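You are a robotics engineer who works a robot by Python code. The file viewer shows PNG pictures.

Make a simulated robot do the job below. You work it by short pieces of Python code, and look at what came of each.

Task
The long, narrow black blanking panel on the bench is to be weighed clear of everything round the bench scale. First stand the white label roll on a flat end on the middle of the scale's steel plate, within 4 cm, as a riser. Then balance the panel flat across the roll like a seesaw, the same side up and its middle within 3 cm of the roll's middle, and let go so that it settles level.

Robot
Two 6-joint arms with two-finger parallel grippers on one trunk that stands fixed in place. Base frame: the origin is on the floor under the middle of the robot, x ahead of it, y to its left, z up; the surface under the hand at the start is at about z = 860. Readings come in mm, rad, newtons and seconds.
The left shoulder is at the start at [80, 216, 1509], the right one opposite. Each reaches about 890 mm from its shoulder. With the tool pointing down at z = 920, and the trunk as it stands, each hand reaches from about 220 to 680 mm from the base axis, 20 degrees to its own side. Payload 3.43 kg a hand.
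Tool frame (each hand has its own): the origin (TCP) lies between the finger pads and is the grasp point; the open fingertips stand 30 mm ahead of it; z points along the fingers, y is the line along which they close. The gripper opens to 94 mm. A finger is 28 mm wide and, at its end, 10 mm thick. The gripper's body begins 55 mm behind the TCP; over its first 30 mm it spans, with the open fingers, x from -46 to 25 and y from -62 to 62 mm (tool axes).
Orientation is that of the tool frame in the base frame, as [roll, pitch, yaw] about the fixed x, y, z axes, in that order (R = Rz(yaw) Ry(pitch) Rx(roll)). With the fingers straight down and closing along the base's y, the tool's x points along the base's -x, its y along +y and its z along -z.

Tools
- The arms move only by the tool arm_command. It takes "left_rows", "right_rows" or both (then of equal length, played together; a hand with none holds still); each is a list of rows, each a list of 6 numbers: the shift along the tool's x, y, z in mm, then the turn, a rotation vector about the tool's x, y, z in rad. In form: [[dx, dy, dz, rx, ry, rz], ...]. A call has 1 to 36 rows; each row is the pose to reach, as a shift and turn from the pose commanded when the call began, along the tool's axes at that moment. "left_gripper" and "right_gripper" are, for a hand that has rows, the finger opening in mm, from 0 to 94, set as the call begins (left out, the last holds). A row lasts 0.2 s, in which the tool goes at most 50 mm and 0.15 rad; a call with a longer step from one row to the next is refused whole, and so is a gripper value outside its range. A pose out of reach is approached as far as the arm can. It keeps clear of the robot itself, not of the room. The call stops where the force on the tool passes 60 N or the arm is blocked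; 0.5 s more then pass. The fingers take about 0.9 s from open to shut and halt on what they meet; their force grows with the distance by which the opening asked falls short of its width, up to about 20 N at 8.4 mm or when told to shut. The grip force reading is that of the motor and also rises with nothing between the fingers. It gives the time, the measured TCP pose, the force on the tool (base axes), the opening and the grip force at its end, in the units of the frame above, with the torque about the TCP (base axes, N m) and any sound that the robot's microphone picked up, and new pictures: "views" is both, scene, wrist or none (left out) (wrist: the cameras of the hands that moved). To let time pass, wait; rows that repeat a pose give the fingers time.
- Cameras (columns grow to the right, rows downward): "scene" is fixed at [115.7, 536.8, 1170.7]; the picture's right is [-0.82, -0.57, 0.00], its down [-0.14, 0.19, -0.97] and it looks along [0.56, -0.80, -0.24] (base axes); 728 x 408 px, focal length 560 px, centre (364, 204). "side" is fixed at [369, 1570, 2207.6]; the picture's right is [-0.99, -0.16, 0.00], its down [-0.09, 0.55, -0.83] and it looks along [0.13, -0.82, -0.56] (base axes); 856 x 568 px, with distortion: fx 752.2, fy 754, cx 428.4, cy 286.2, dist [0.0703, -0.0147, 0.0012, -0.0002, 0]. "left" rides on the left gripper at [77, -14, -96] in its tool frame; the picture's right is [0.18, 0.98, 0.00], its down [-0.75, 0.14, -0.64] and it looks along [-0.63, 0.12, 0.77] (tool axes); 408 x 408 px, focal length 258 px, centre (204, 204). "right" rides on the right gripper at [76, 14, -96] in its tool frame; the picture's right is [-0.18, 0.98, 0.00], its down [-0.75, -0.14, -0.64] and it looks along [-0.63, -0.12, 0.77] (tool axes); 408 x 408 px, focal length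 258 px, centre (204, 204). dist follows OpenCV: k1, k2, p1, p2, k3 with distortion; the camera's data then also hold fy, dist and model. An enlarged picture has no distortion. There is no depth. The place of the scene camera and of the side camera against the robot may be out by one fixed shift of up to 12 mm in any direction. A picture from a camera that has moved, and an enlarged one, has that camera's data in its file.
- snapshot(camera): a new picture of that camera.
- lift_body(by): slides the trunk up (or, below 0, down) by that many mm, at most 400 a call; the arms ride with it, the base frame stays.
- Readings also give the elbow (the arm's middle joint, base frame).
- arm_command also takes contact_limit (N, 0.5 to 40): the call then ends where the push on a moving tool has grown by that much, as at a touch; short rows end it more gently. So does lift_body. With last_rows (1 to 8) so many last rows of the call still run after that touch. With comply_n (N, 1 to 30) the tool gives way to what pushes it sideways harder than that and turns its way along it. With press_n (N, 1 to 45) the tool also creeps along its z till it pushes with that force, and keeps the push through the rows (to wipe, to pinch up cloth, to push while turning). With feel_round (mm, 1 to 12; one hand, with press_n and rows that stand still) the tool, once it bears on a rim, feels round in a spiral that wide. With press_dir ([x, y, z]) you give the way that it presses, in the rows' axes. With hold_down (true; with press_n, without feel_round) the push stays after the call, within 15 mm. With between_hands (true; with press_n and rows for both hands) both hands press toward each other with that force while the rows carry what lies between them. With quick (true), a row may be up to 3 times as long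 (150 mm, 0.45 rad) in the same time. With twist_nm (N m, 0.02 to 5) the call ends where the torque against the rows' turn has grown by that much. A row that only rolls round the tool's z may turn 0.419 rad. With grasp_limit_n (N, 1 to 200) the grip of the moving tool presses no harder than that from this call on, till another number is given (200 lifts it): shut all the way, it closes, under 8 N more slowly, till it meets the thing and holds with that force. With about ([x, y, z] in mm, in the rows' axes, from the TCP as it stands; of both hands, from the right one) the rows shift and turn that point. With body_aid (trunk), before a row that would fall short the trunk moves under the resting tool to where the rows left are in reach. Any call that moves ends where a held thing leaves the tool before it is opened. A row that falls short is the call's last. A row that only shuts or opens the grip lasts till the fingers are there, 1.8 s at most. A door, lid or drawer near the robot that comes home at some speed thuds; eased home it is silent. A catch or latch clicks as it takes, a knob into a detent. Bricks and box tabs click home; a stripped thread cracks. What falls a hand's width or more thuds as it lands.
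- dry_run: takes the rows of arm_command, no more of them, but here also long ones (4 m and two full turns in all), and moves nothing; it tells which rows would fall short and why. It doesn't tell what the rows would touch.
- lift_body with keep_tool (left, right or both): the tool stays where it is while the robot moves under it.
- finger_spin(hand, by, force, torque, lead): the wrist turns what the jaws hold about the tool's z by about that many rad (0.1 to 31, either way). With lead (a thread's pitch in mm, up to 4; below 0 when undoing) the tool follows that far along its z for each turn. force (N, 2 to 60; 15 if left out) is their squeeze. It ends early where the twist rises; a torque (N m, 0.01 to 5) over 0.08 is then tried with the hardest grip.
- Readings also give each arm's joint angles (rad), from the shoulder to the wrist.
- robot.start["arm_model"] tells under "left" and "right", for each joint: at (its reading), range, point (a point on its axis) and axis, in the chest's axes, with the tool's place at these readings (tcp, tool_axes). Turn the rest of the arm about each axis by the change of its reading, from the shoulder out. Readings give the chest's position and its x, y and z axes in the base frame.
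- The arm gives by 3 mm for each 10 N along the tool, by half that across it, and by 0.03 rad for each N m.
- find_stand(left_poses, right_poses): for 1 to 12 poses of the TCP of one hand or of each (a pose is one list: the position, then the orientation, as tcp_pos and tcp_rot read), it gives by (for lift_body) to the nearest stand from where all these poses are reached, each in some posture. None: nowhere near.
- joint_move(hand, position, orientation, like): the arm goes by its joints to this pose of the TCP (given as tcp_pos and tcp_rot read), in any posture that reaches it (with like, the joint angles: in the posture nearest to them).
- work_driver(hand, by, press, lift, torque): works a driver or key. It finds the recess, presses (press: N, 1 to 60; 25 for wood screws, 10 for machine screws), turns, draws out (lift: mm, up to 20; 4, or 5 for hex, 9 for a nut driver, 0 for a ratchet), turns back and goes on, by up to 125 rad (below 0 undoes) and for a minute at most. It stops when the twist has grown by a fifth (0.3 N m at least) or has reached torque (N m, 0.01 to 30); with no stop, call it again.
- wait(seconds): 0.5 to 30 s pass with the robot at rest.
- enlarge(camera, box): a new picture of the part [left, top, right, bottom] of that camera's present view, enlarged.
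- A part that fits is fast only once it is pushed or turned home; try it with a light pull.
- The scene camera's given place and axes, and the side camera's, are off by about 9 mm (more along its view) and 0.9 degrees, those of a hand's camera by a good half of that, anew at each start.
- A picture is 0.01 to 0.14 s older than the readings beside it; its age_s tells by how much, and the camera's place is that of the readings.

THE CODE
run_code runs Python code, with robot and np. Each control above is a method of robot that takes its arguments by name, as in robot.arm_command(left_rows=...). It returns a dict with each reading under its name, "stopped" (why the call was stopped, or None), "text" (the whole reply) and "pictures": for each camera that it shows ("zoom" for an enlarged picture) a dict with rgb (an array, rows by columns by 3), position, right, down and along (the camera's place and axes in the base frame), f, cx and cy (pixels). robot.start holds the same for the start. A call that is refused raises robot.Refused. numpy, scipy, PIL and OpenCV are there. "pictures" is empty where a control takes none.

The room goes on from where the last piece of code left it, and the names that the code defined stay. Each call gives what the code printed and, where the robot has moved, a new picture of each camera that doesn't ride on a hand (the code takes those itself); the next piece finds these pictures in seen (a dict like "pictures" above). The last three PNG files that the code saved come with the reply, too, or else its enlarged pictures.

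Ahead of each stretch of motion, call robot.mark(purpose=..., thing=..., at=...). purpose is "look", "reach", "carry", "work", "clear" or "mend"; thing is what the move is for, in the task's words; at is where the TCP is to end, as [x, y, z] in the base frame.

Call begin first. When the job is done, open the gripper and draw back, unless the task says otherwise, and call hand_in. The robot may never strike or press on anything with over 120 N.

Request:
begin()

```text
The code runs in /workdir/runs/start0.
time_s: 0.0
left_tcp_pos: [520.2, 158.1, 1069.4]
left_tcp_rot: [-3.14, 0.002, -3.141]
left_force: [-0.4, -0.6, -0.1]
left_ft_torque: [0.0, 0.02, 0.0]
left_finger_gap: 94.2
left_finger_force: 0.0
left_joint angles: [-0.131, 0.29, 0.0, 1.723, 0.0, -2.011, 0.131]
left_elbow: [215.3, 195.9, 1169.1]
right_tcp_pos: [523.4, -405.6, 1068.6]
right_tcp_rot: [-3.141, 0.001, 3.141]
right_force: [1.0, 1.0, 0.3]
right_ft_torque: [-0.01, 0.0, 0.01]
right_finger_gap: 94.1
right_finger_force: 0.0
right_joint angles: [0.405, 0.4, 0.0, 1.559, 0.0, -1.958, -0.405]
right_elbow: [238.7, -286.0, 1189.4]
trunk travel left (down, up): [-840.0, 0.0]
chest position: [0.2, -0.1, 1507.5]
chest axes: [[1.0, 0.0, -0.0003], [0.0, 1.0, 0.0001], [0.0003, -0.0001, 1.0]]
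at 0 s; pictures: scene, side
```

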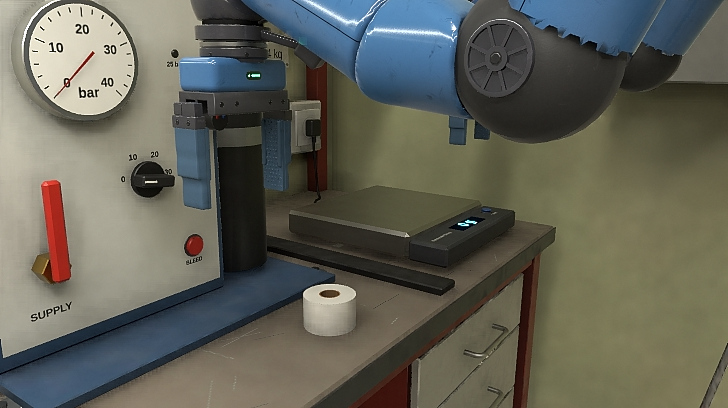

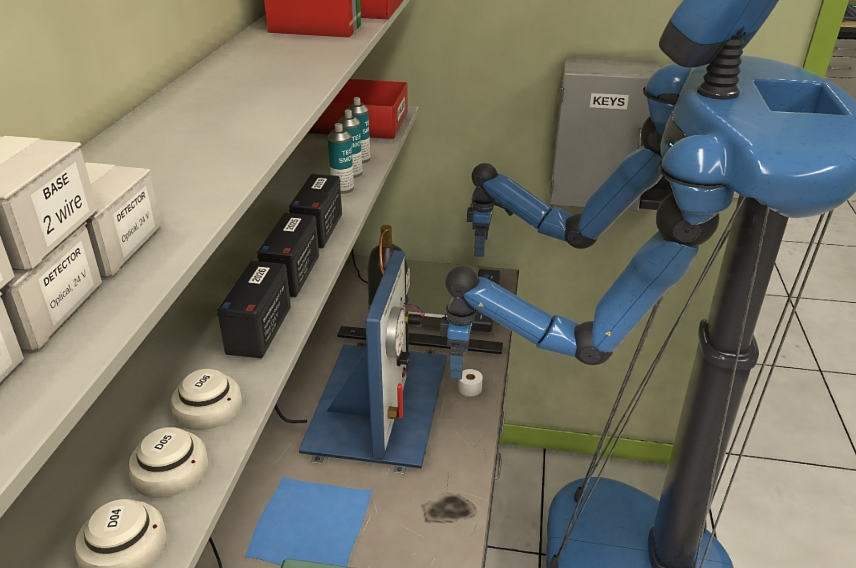

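```python
from PIL import Image
import json
print(robot.start.keys())
for k,v in robot.start['pictures'].items():
    print(k,{a:(b if a!='rgb' else b.shape) for a,b in v.items()})
print(robot.start['arm_model'])
def sv(p,name,scale=1):
    im=Image.fromarray(np.asarray(p['rgb']).astype(np.uint8))
    if scale!=1: im=im.resize((int(im.width*scale),int(im.height*scale)),Image.LANCZOS)
    im.save(name)
L0=robot.snapshot(camera='left')['pictures']['left']
R0=robot.snapshot(camera='right')['pictures']['right']
sv(L0,'l0.png',2);sv(R0,'r0.png',2)
z=robot.enlarge(camera='side',box=[320,220,540,420])['pictures']['zoom']
print({a:(b if a!='rgb' else b.shape) for a,b in z.items()})
ZS0=z
sv(z,'z.png')
```

```text
dict_keys(['stopped', 'text', 'time_s', 'left_tcp_pos', 'left_tcp_rot', 'left_force', 'left_ft_torque', 'left_finger_gap', 'left_finger_force', 'left_joint angles', 'left_elbow', 'right_tcp_pos', 'right_tcp_rot', 'right_force', 'right_ft_torque', 'right_finger_gap', 'right_finger_force', 'right_joint angles', 'right_elbow', 'trunk travel left (down, up)', 'chest position', 'chest axes', 'pictures', 'arm_model'])
scene {'position': array([ 115.7,  536.8, 1170.7]), 'right': array([-0.8202, -0.5721,  0.    ]), 'down': array([-0.1352,  0.1938, -0.9717]), 'along': array([ 0.5559, -0.7969, -0.2363]), 'f': 560.5, 'cx': 364.0, 'cy': 204.0, 'age_s': 0.038, 'rgb': (408, 728, 3)}
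right {'position': array([ 446.5, -391.2, 1165.6]), 'right': array([1.841e-01, 9.829e-01, 4.000e-04]), 'down': array([ 0.7542, -0.1415,  0.6411]), 'along': array([ 0.6302, -0.1177, -0.7674]), 'f': 257.8, 'cx': 204.0, 'cy': 204.0, 'age_s': 0.05, 'rgb': (408, 408, 3)}
left {'position': array([ 442.5,  144. , 1165.8]), 'right': array([-1.836e-01,  9.830e-01,  7.000e-04]), 'down': array([0.7529, 0.1402, 0.6431]), 'along': array([ 0.6321,  0.1185, -0.7659]), 'f': 257.8, 'cx': 204.0, 'cy': 204.0, 'age_s': 0.051, 'rgb': (408, 408, 3)}
side {'position': array([ 369. , 1570. , 2207.6]), 'right': array([-0.9869, -0.1614,  0.    ]), 'down': array([-0.0906,  0.5542, -0.8274]), 'along': array([ 0.1336, -0.8166, -0.5616]), 'f': 752.2, 'cx': 428.4, 'cy': 286.2, 'fy': 754.0, 'dist': array([ 0.0703, -0.0147,  0.0012, -0.0002,  0.    ]), 'model': 'radial', 'age_s': 0.053, 'rgb': (568, 856, 3)}
{'left': {'at': [-0.13107, 0.28972, 0.0, 1.72264, 0.0, -2.0101, 0.13125], 'range': [[-1.8675, 1.8675], [-1.15192, 2.16421], [0.0, 0.0], [0.03491, 2.56563], [-2.86234, 2.86234], [-2.00713, 2.00713], [-3.00197, 3.00197]], 'point': [[79.6, 215.7, 102.1], [79.6, 215.7, 0.2], [110.5, 211.6, -104.0], [217.5, 197.5, -336.5], [324.3, 183.4, -326.5], [517.8, 157.9, -234.1], [518.0, 157.9, -304.1]], 'axis': [[-0.0003, 0.0001, 1.0], [-0.1308, -0.9914, 0.0], [0.0, 0.0, 0.0], [-0.1308, -0.9914, 0.0], [-0.8962, 0.1182, -0.4277], [-0.1308, -0.9914, 0.0], [-0.0027, 0.0003, 1.0]], 'slides': [False, False, False, False, False, False, False], 'tcp': [518.4, 157.8, -439.1], 'tool_axes': [[-1.0, 0.0, -0.0027], [0.0, 1.0, -0.0003], [0.0027, -0.0003, -1.0]]}, 'right': {'at': [0.40492, 0.4002, 0.0, 1.55823, 0.0, -1.95843, -0.40492], 'range': [[-1.8675, 1.8675], [-1.15192, 2.16421], [0.0, 0.0], [0.03491, 2.56563], [-2.86234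, 2.86234], [-2.00713, 2.00713], [-3.00197, 3.00197]], 'point': [[79.6, -215.5, 102.1], [79.6, -215.5, 0.2], [118.6, -232.2, -99.9], [240.8, -284.6, -319.1], [340.1, -327.2, -314.9], [523.9, -406.0, -233.3], [523.9, -406.0, -303.3]], 'axis': [[0.0003, -0.0001, -1.0], [-0.394, -0.9191, 0.0], [0.0, 0.0, 0.0], [-0.394, -0.9191, 0.0], [0.8508, -0.3648, 0.3782], [-0.394, -0.9191, 0.0], [0.0003, -0.0001, -1.0]], 'slides': [False, False, False, False, False, False, False], 'tcp': [523.9, -406.0, -438.3], 'tool_axes': [[-1.0, 0.0001, -0.0003], [0.0001, 1.0, -0.0001], [0.0003, -0.0001, -1.0]]}}
{'position': array([ 369. , 1570. , 2207.6]), 'right': array([-0.9869, -0.1614,  0.    ]), 'down': array([-0.0906,  0.5542, -0.8274]), 'along': array([ 0.1336, -0.8166, -0.5616]), 'f': 2147.4, 'cx': 423.3, 'cy': 188.5, 'age_s': 0.053, 'rgb': (569, 856, 3)}
at 0 s; pictures: l0.png, r0.png, z.png
```

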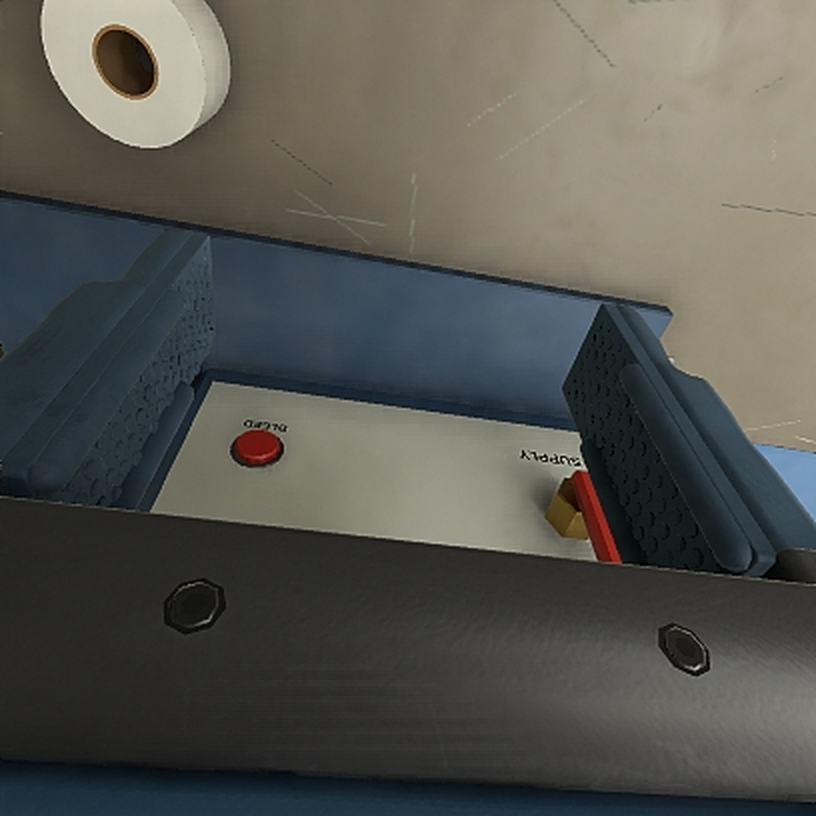

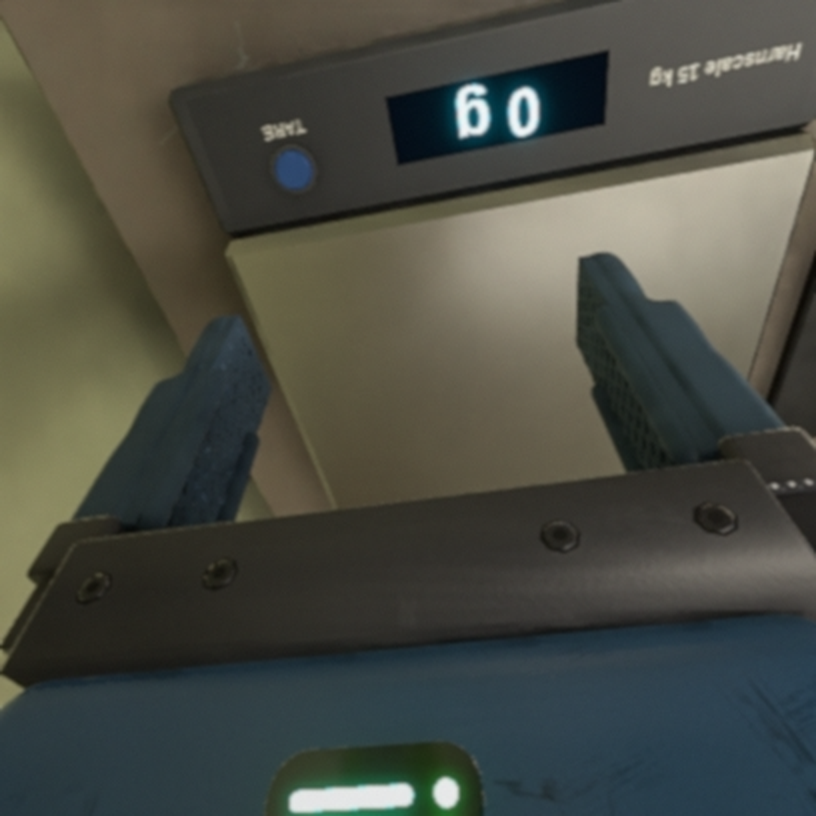

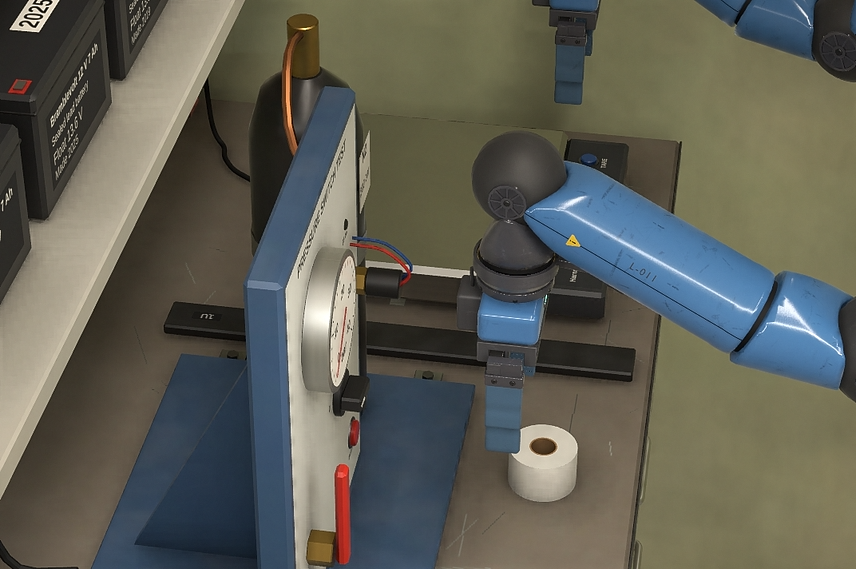

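```python
def info(z): print({a:(b if a!='rgb' else b.shape) for a,b in z.items()})
ZA=robot.enlarge(camera='scene',box=[250,170,570,350])['pictures']['zoom'];info(ZA);sv(ZA,'za.png',2)
ZB=robot.enlarge(camera='side',box=[330,250,530,410])['pictures']['zoom'];info(ZB);sv(ZB,'zb.png',1.7)
ZC=robot.enlarge(camera='scene',box=[130,0,450,290])['pictures']['zoom'];info(ZC);sv(ZC,'zc.png',2)
```

```text
{'position': array([ 115.7,  536.8, 1170.7]), 'right': array([-0.8202, -0.5721,  0.    ]), 'down': array([-0.1352,  0.1938, -0.9717]), 'along': array([ 0.5559, -0.7969, -0.2363]), 'f': 1270.4, 'cx': 259.7, 'cy': 77.1, 'age_s': 0.038, 'rgb': (408, 728, 3)}
{'position': array([ 369. , 1570. , 2207.6]), 'right': array([-0.9869, -0.1614,  0.    ]), 'down': array([-0.0906,  0.5542, -0.8274]), 'along': array([ 0.1336, -0.8166, -0.5616]), 'f': 2684.3, 'cx': 422.2, 'cy': 128.9, 'age_s': 0.053, 'rgb': (569, 856, 3)}
{'position': array([ 115.7,  536.8, 1170.7]), 'right': array([-0.8202, -0.5721,  0.    ]), 'down': array([-0.1352,  0.1938, -0.9717]), 'along': array([ 0.5559, -0.7969, -0.2363]), 'f': 788.5, 'cx': 468.1, 'cy': 287.0, 'age_s': 0.038, 'rgb': (408, 728, 3)}
at 0 s; pictures: za.png, zb.png, zc.png
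```

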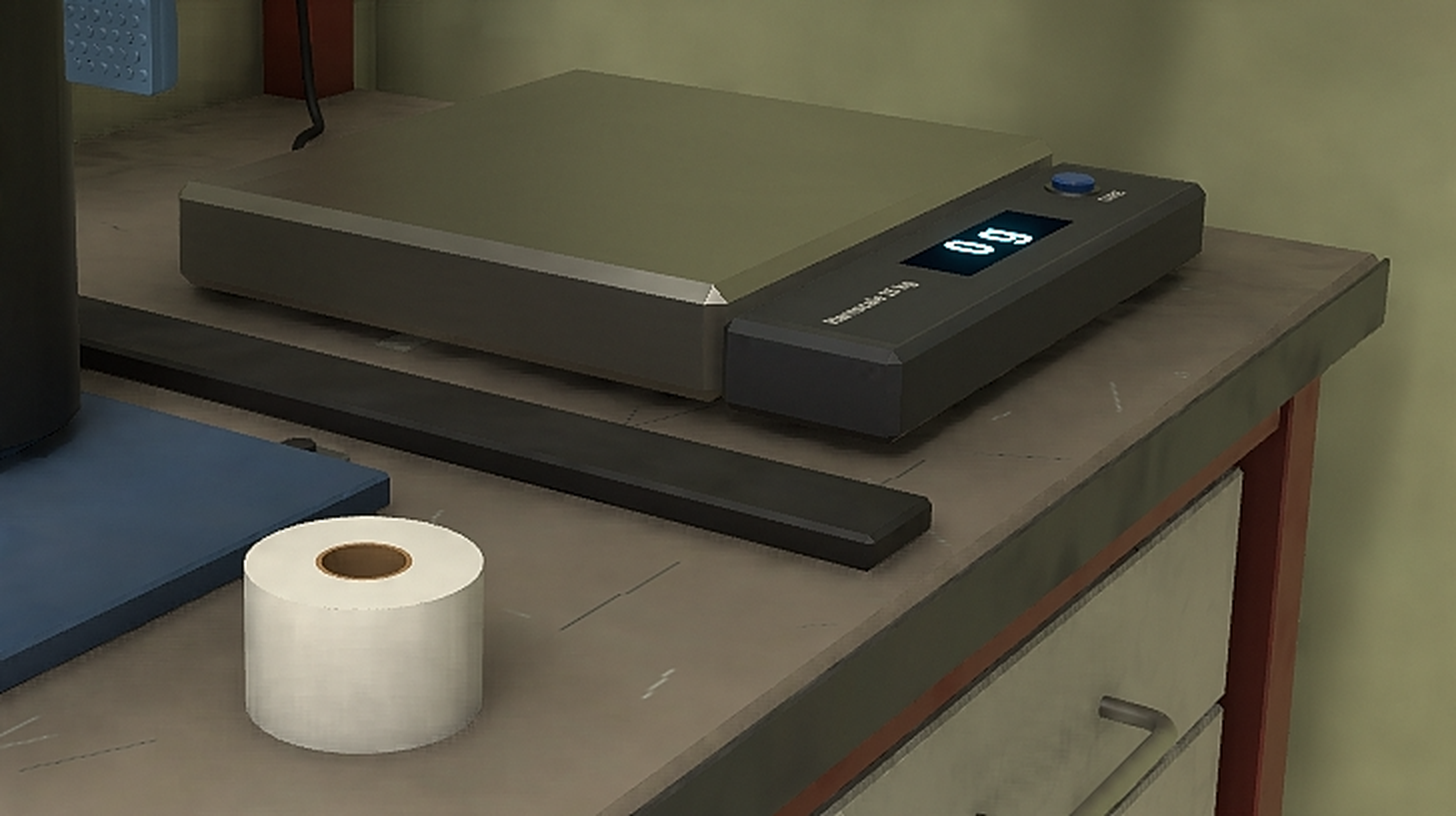

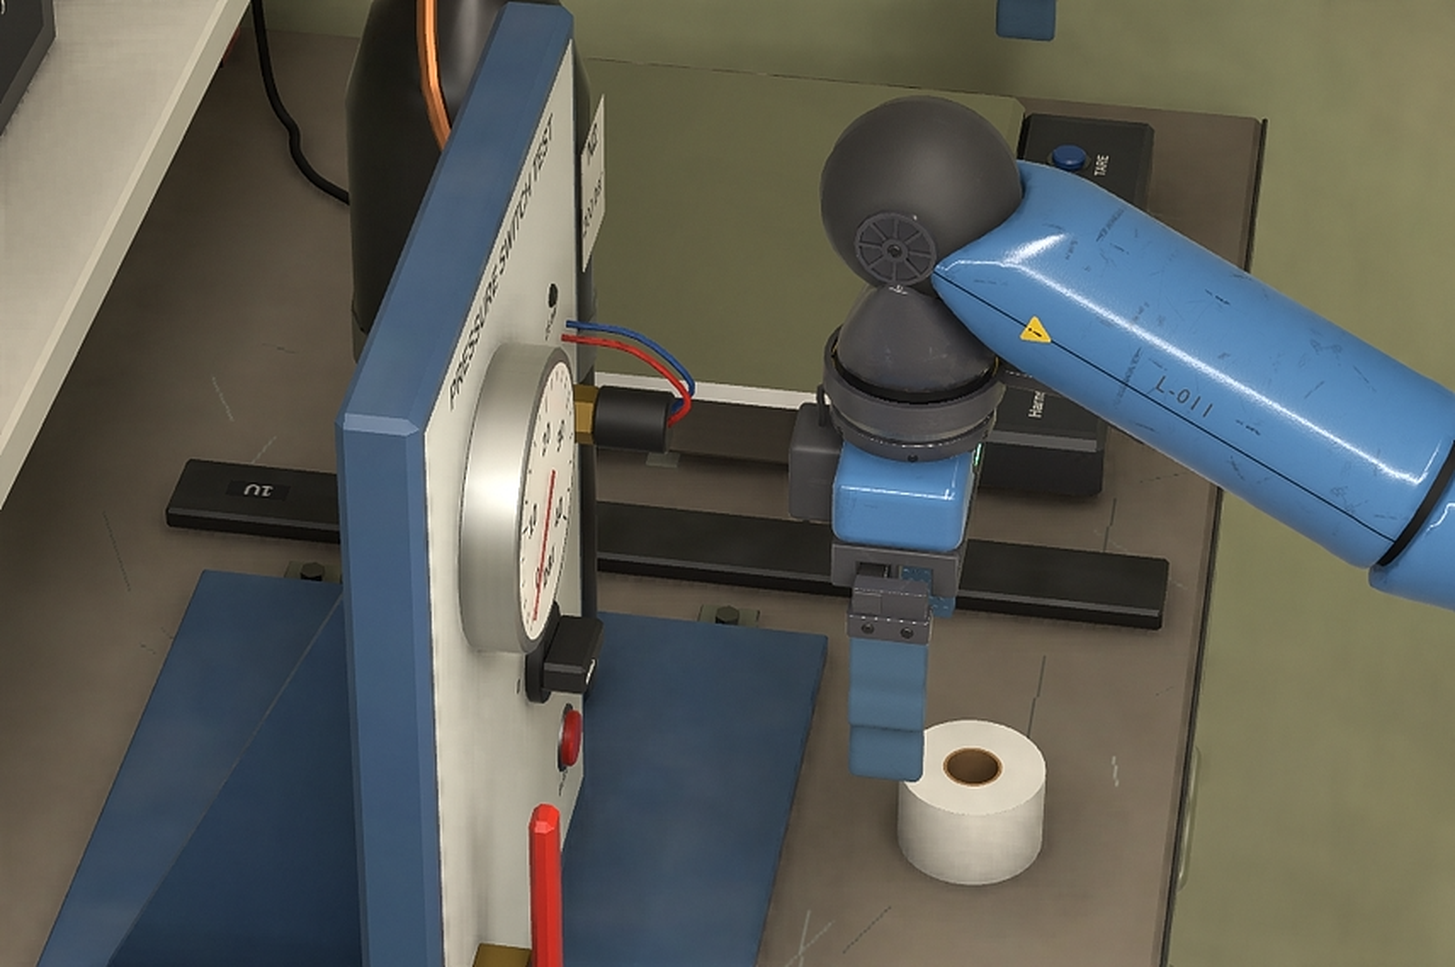

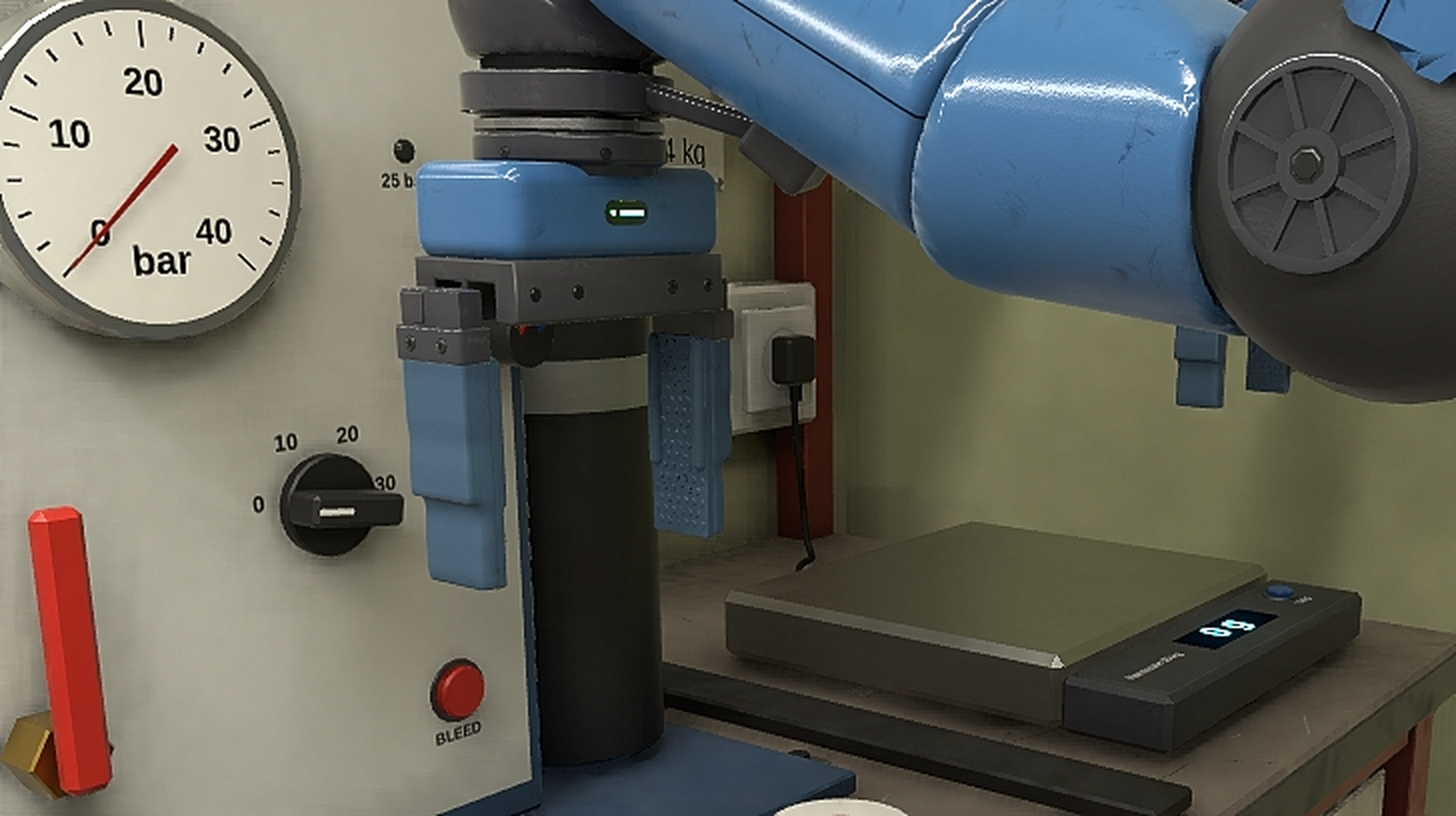

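```python
def ray(p,u,v,s=1):
    u=(u+0.5)/s-0.5 if False else u/s; v=v/s
    d=np.array(p['along'])+np.array(p['right'])*(u-p['cx'])/p['f']+np.array(p['down'])*(v-p['cy'])/p['f']
    return np.array(p['position'],float),d/np.linalg.norm(d)
def atz(r,z):
    o,d=r; return o+d*(z-o[2])/d[2]
def tri(*rs):
    A=np.zeros((3,3));b=np.zeros(3)
    for o,d in rs:
        M=np.eye(3)-np.outer(d,d);A+=M;b+=M@o
    x=np.linalg.solve(A,b)
    return x.round(1),[round(float(np.linalg.norm(np.cross(x-o,d))),1) for o,d in rs]
def proj(p,x,s=1):
    d=np.array(x,float)-p['position'];w=d@p['along']
    return np.array([p['cx']+p['f']*(d@p['right'])/w,p['cy']+p['f']*(d@p['down'])/w])*s
np.set_printoptions(precision=3,suppress=True,linewidth=150)
print('roll top',tri(ray(ZA,364,561,2),ray(ZB,972,766,1.7)),tri(ray(ZA,364,561,2),ray(L0,125.5,61.5,2)),tri(ray(ZB,972,766,1.7),ray(L0,125.5,61.5,2)))
print('tare',tri(ray(ZA,1073,180,2),ray(ZB,1069,155,1.7)),tri(ray(ZA,1073,180,2),ray(R0,293,170,2)),tri(ray(ZB,1069,155,1.7),ray(R0,293,170,2)))
print('plate near right corner',tri(ray(ZA,1035,139,2),ray(R0,234,256,2)),tri(ray(ZA,1035,139,2),ray(ZB,1016,99,1.7)))
print('plate near left corner',tri(ray(ZA,714,284,2),ray(R0,812,151,2)))
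for z in (900,905,910,915):
    print(z,[atz(ray(ZA,u,v,2),z).round(0) for u,v in [(714,284),(1035,139),(577,69),(188,182)]])
print('panel near left bottom',tri(ray(ZA,868,570,2),ray(ZB,1160,629,1.7)))
print('panel near right top',tri(ray(ZA,926,496,2),ray(ZB,1166,560,1.7)))
print('rig corner top',tri(ray(ZA,388,474,2),ray(ZB,827,635,1.7)))
for z in (860,872):
    print(z,[atz(ray(ZB,u,v,1.7),z).round(0) for u,v in [(1166,560),(1162,610),(1160,629),(188,460),(167,511),(167,526)]])
    print(z,[atz(ray(ZA,u,v,2),z).round(0) for u,v in [(926,496),(870,539),(868,570),(80,296),(80,335),(80,365)]])
print('roll bottom front',atz(ray(ZA,364,753,2),860),atz(ray(ZB,970,884,1.7),860))
print('left finger tip (true 520,210,1039.4)',tri(ray(ZC,462,588,2),ray(ZB,886,780,1.7)))
print('right finger tip (true 523,-354,1038.6)',tri(ray(ZC,1199,407,2),ray(ZB,1026,40,1.7)))
```

```text
roll top (array([499.9,  65.4, 908.9]), [8.7, 8.7]) (array([498.1,  42.1, 910.7]), [10.4, 10.4]) (array([505.9,   5.9, 845.3]), [2.8, 2.8])
tare (array([ 504.2, -403. ,  915.5]), [5.2, 5.2]) (array([ 512.9, -455.4,  904.9]), [7.7, 7.7]) (array([ 513. , -466.8,  869.2]), [0.7, 0.7])
plate near right corner (array([ 548.1, -498.2,  908.9]), [8.9, 8.9]) (array([ 536.9, -441.6,  921.1]), [4.1, 4.1])
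plate near left corner (array([ 548.3, -215.5,  908.8]), [7.7, 7.7])
900 [array([ 576., -250.,  900.]), array([ 574., -537.,  900.]), array([ 836., -548.,  900.]), array([ 841., -253.,  900.])]
905 [array([ 567., -235.,  905.]), array([ 566., -517.,  905.]), array([ 822., -528.,  905.]), array([ 827., -238.,  905.])]
910 [array([ 559., -221.,  910.]), array([ 557., -497.,  910.]), array([ 809., -508.,  910.]), array([ 814., -224.,  910.])]
915 [array([ 550., -206.,  915.]), array([ 549., -477.,  915.]), array([ 796., -488.,  915.]), array([ 801., -209.,  915.])]
panel near left bottom (array([428.2, -78.1, 876.1]), [7.0, 7.0])
panel near right top (array([ 428.7, -115.4,  886.9]), [7.1, 7.1])
rig corner top (array([578.6, -45.6, 881.2]), [8.5, 8.5])
860 [array([ 434., -140.,  860.]), array([ 432., -102.,  860.]), array([432., -88., 860.]), array([ 911., -141.,  860.]), array([ 910., -100.,  860.]), array([907., -89., 860.])]
860 [array([ 460., -193.,  860.]), array([ 458., -149.,  860.]), array([ 447., -126.,  860.]), array([ 854., -198.,  860.]), array([ 816., -159.,  860.]), array([ 789., -132.,  860.])]
872 [array([ 433., -125.,  872.]), array([432., -87., 872.]), array([432., -73., 872.]), array([ 906., -126.,  872.]), array([906., -85., 872.]), array([903., -74., 872.])]
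872 [array([ 446., -165.,  872.]), array([ 445., -123.,  872.]), array([ 434., -101.,  872.]), array([ 825., -170.,  872.]), array([ 789., -132.,  872.]), array([ 763., -106.,  872.])]
roll bottom front [499.115  58.544 860.   ] [499.075  98.685 860.   ]
left finger tip (true 520,210,1039.4) (array([ 518.5,  231.4, 1042.1]), [8.9, 8.9])
right finger tip (true 523,-354,1038.6) (array([ 520.5, -304.9, 1044.1]), [5.6, 5.6])
at 0 s; pictures: none, as the robot has not moved
```

```python
from PIL import ImageDraw
def zoom(cam,box,name,s=2,grid=False):
    z=robot.enlarge(camera=cam,box=box)['pictures']['zoom'];sv(z,name,s);return z
ZD=zoom('scene',[150,110,330,215],'zd.png')
ZE=zoom('scene',[410,95,530,163],'ze.png')
ZF=zoom('side',[400,310,543,405],'zf.png',1.7)
```

```text
at 0 s; pictures: zd.png, ze.png, zf.png
```

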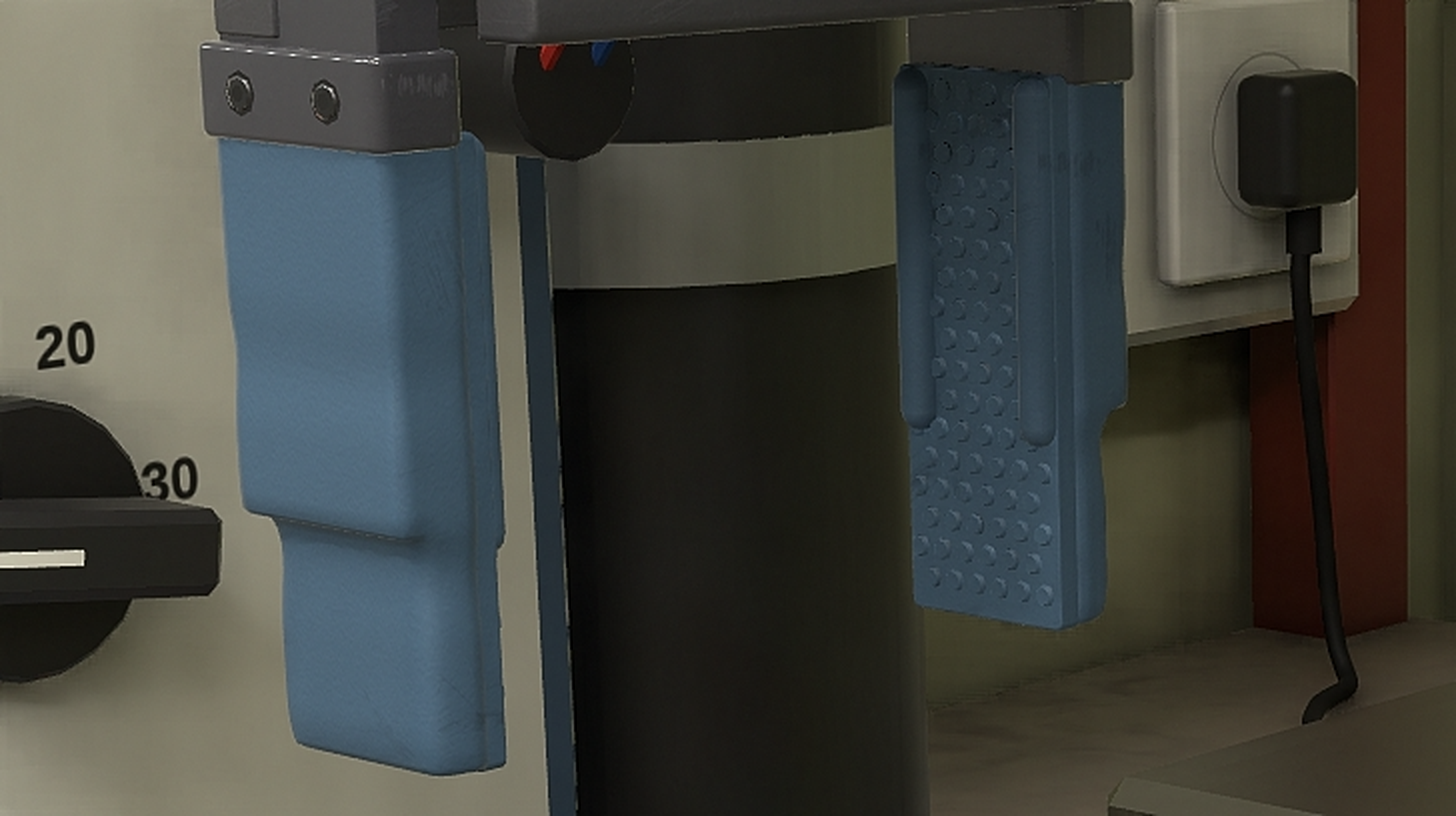

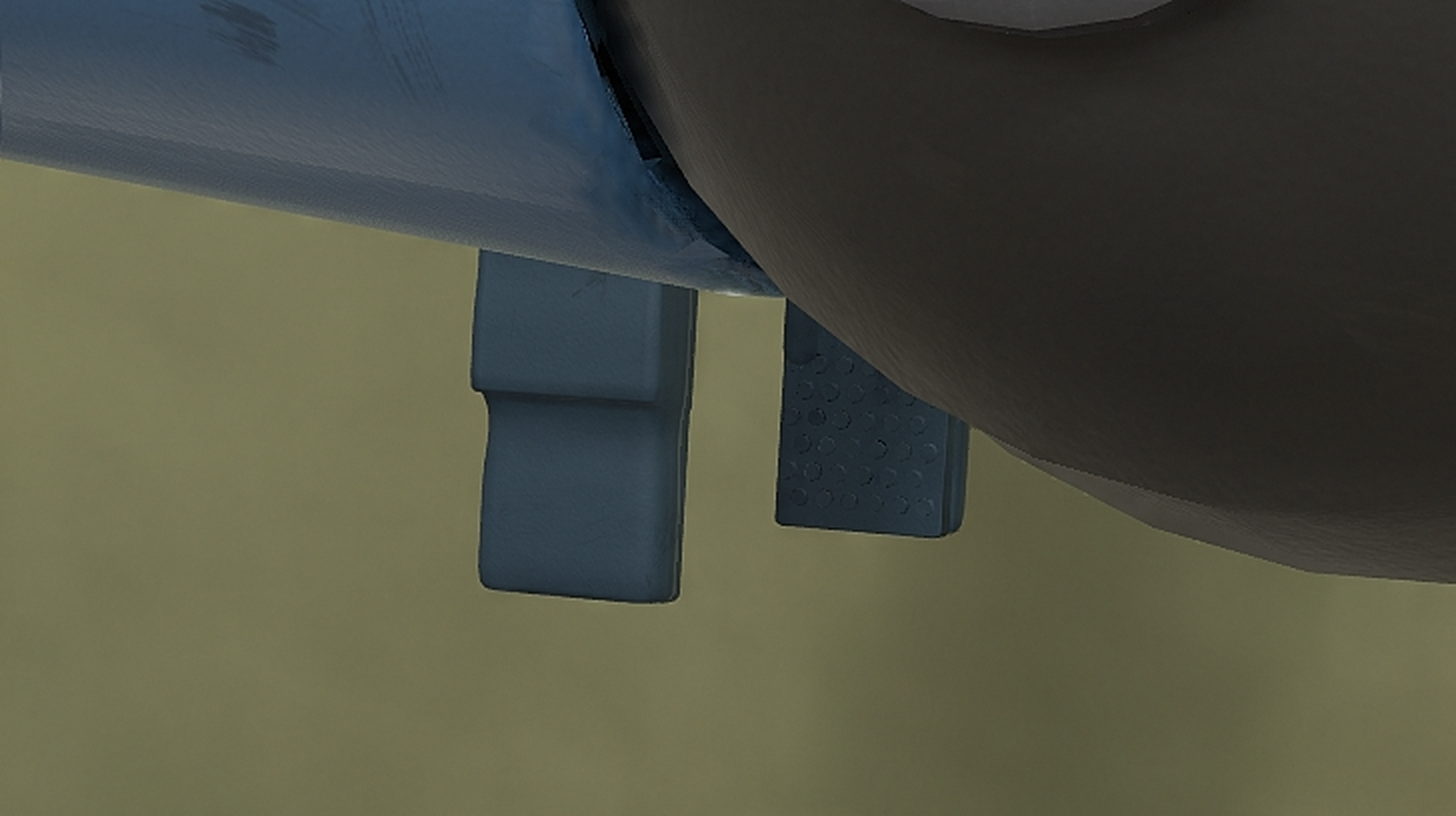

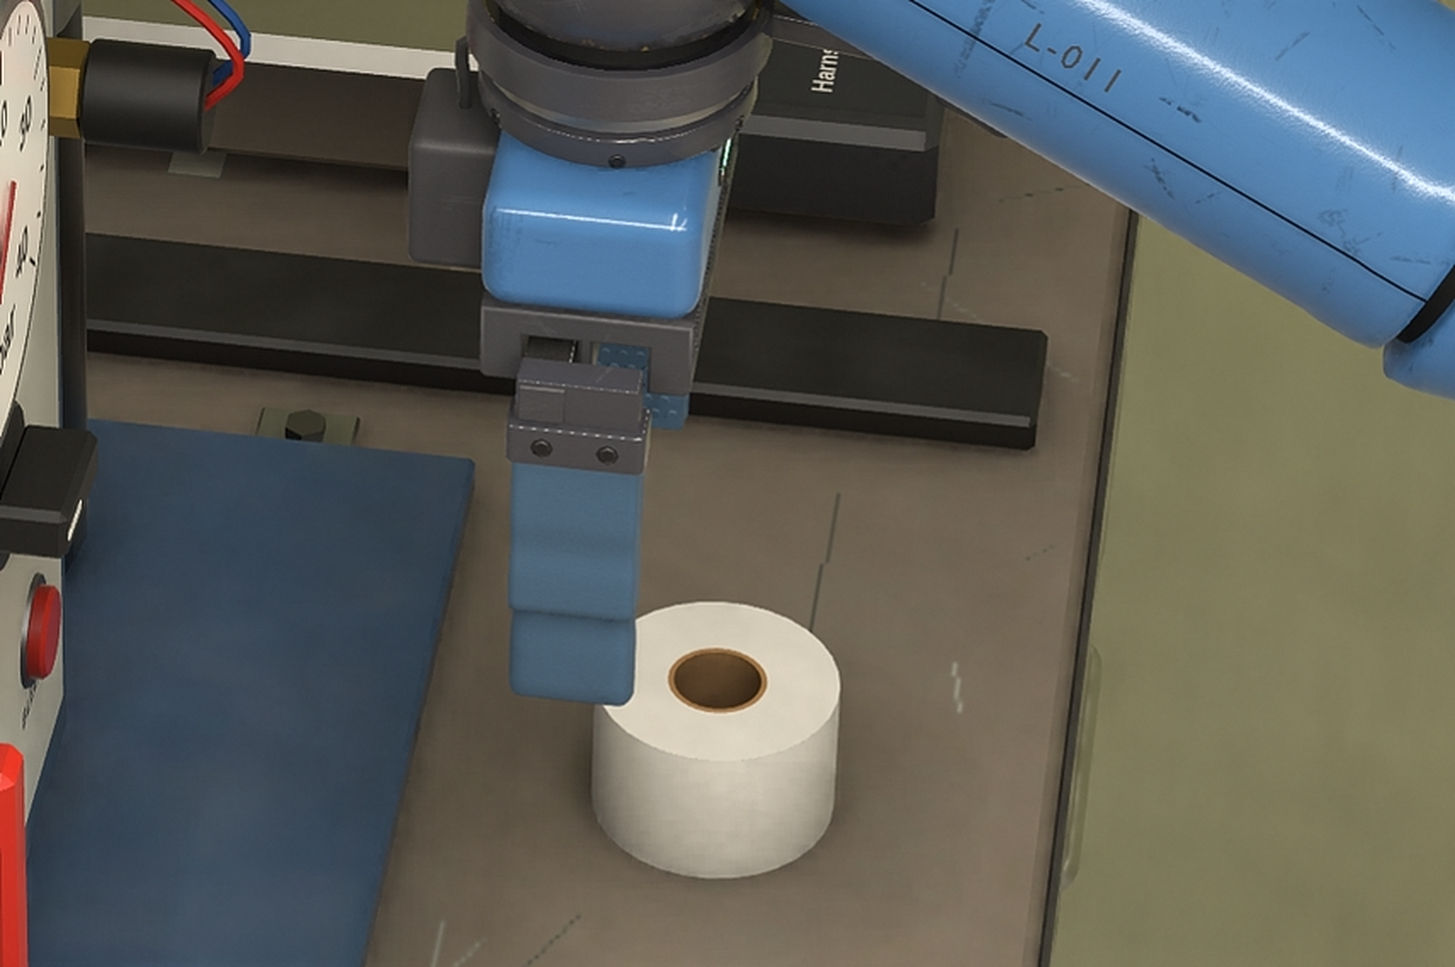

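```python
ZG=zoom('side',[400,195,543,290],'zg.png',1.7)
ZH=zoom('side',[290,230,433,380],'zh.png',1.7)
sv(robot.start['pictures']['scene'],'s0.png',2)
```

```text
at 0 s; pictures: zg.png, zh.png, s0.png
```

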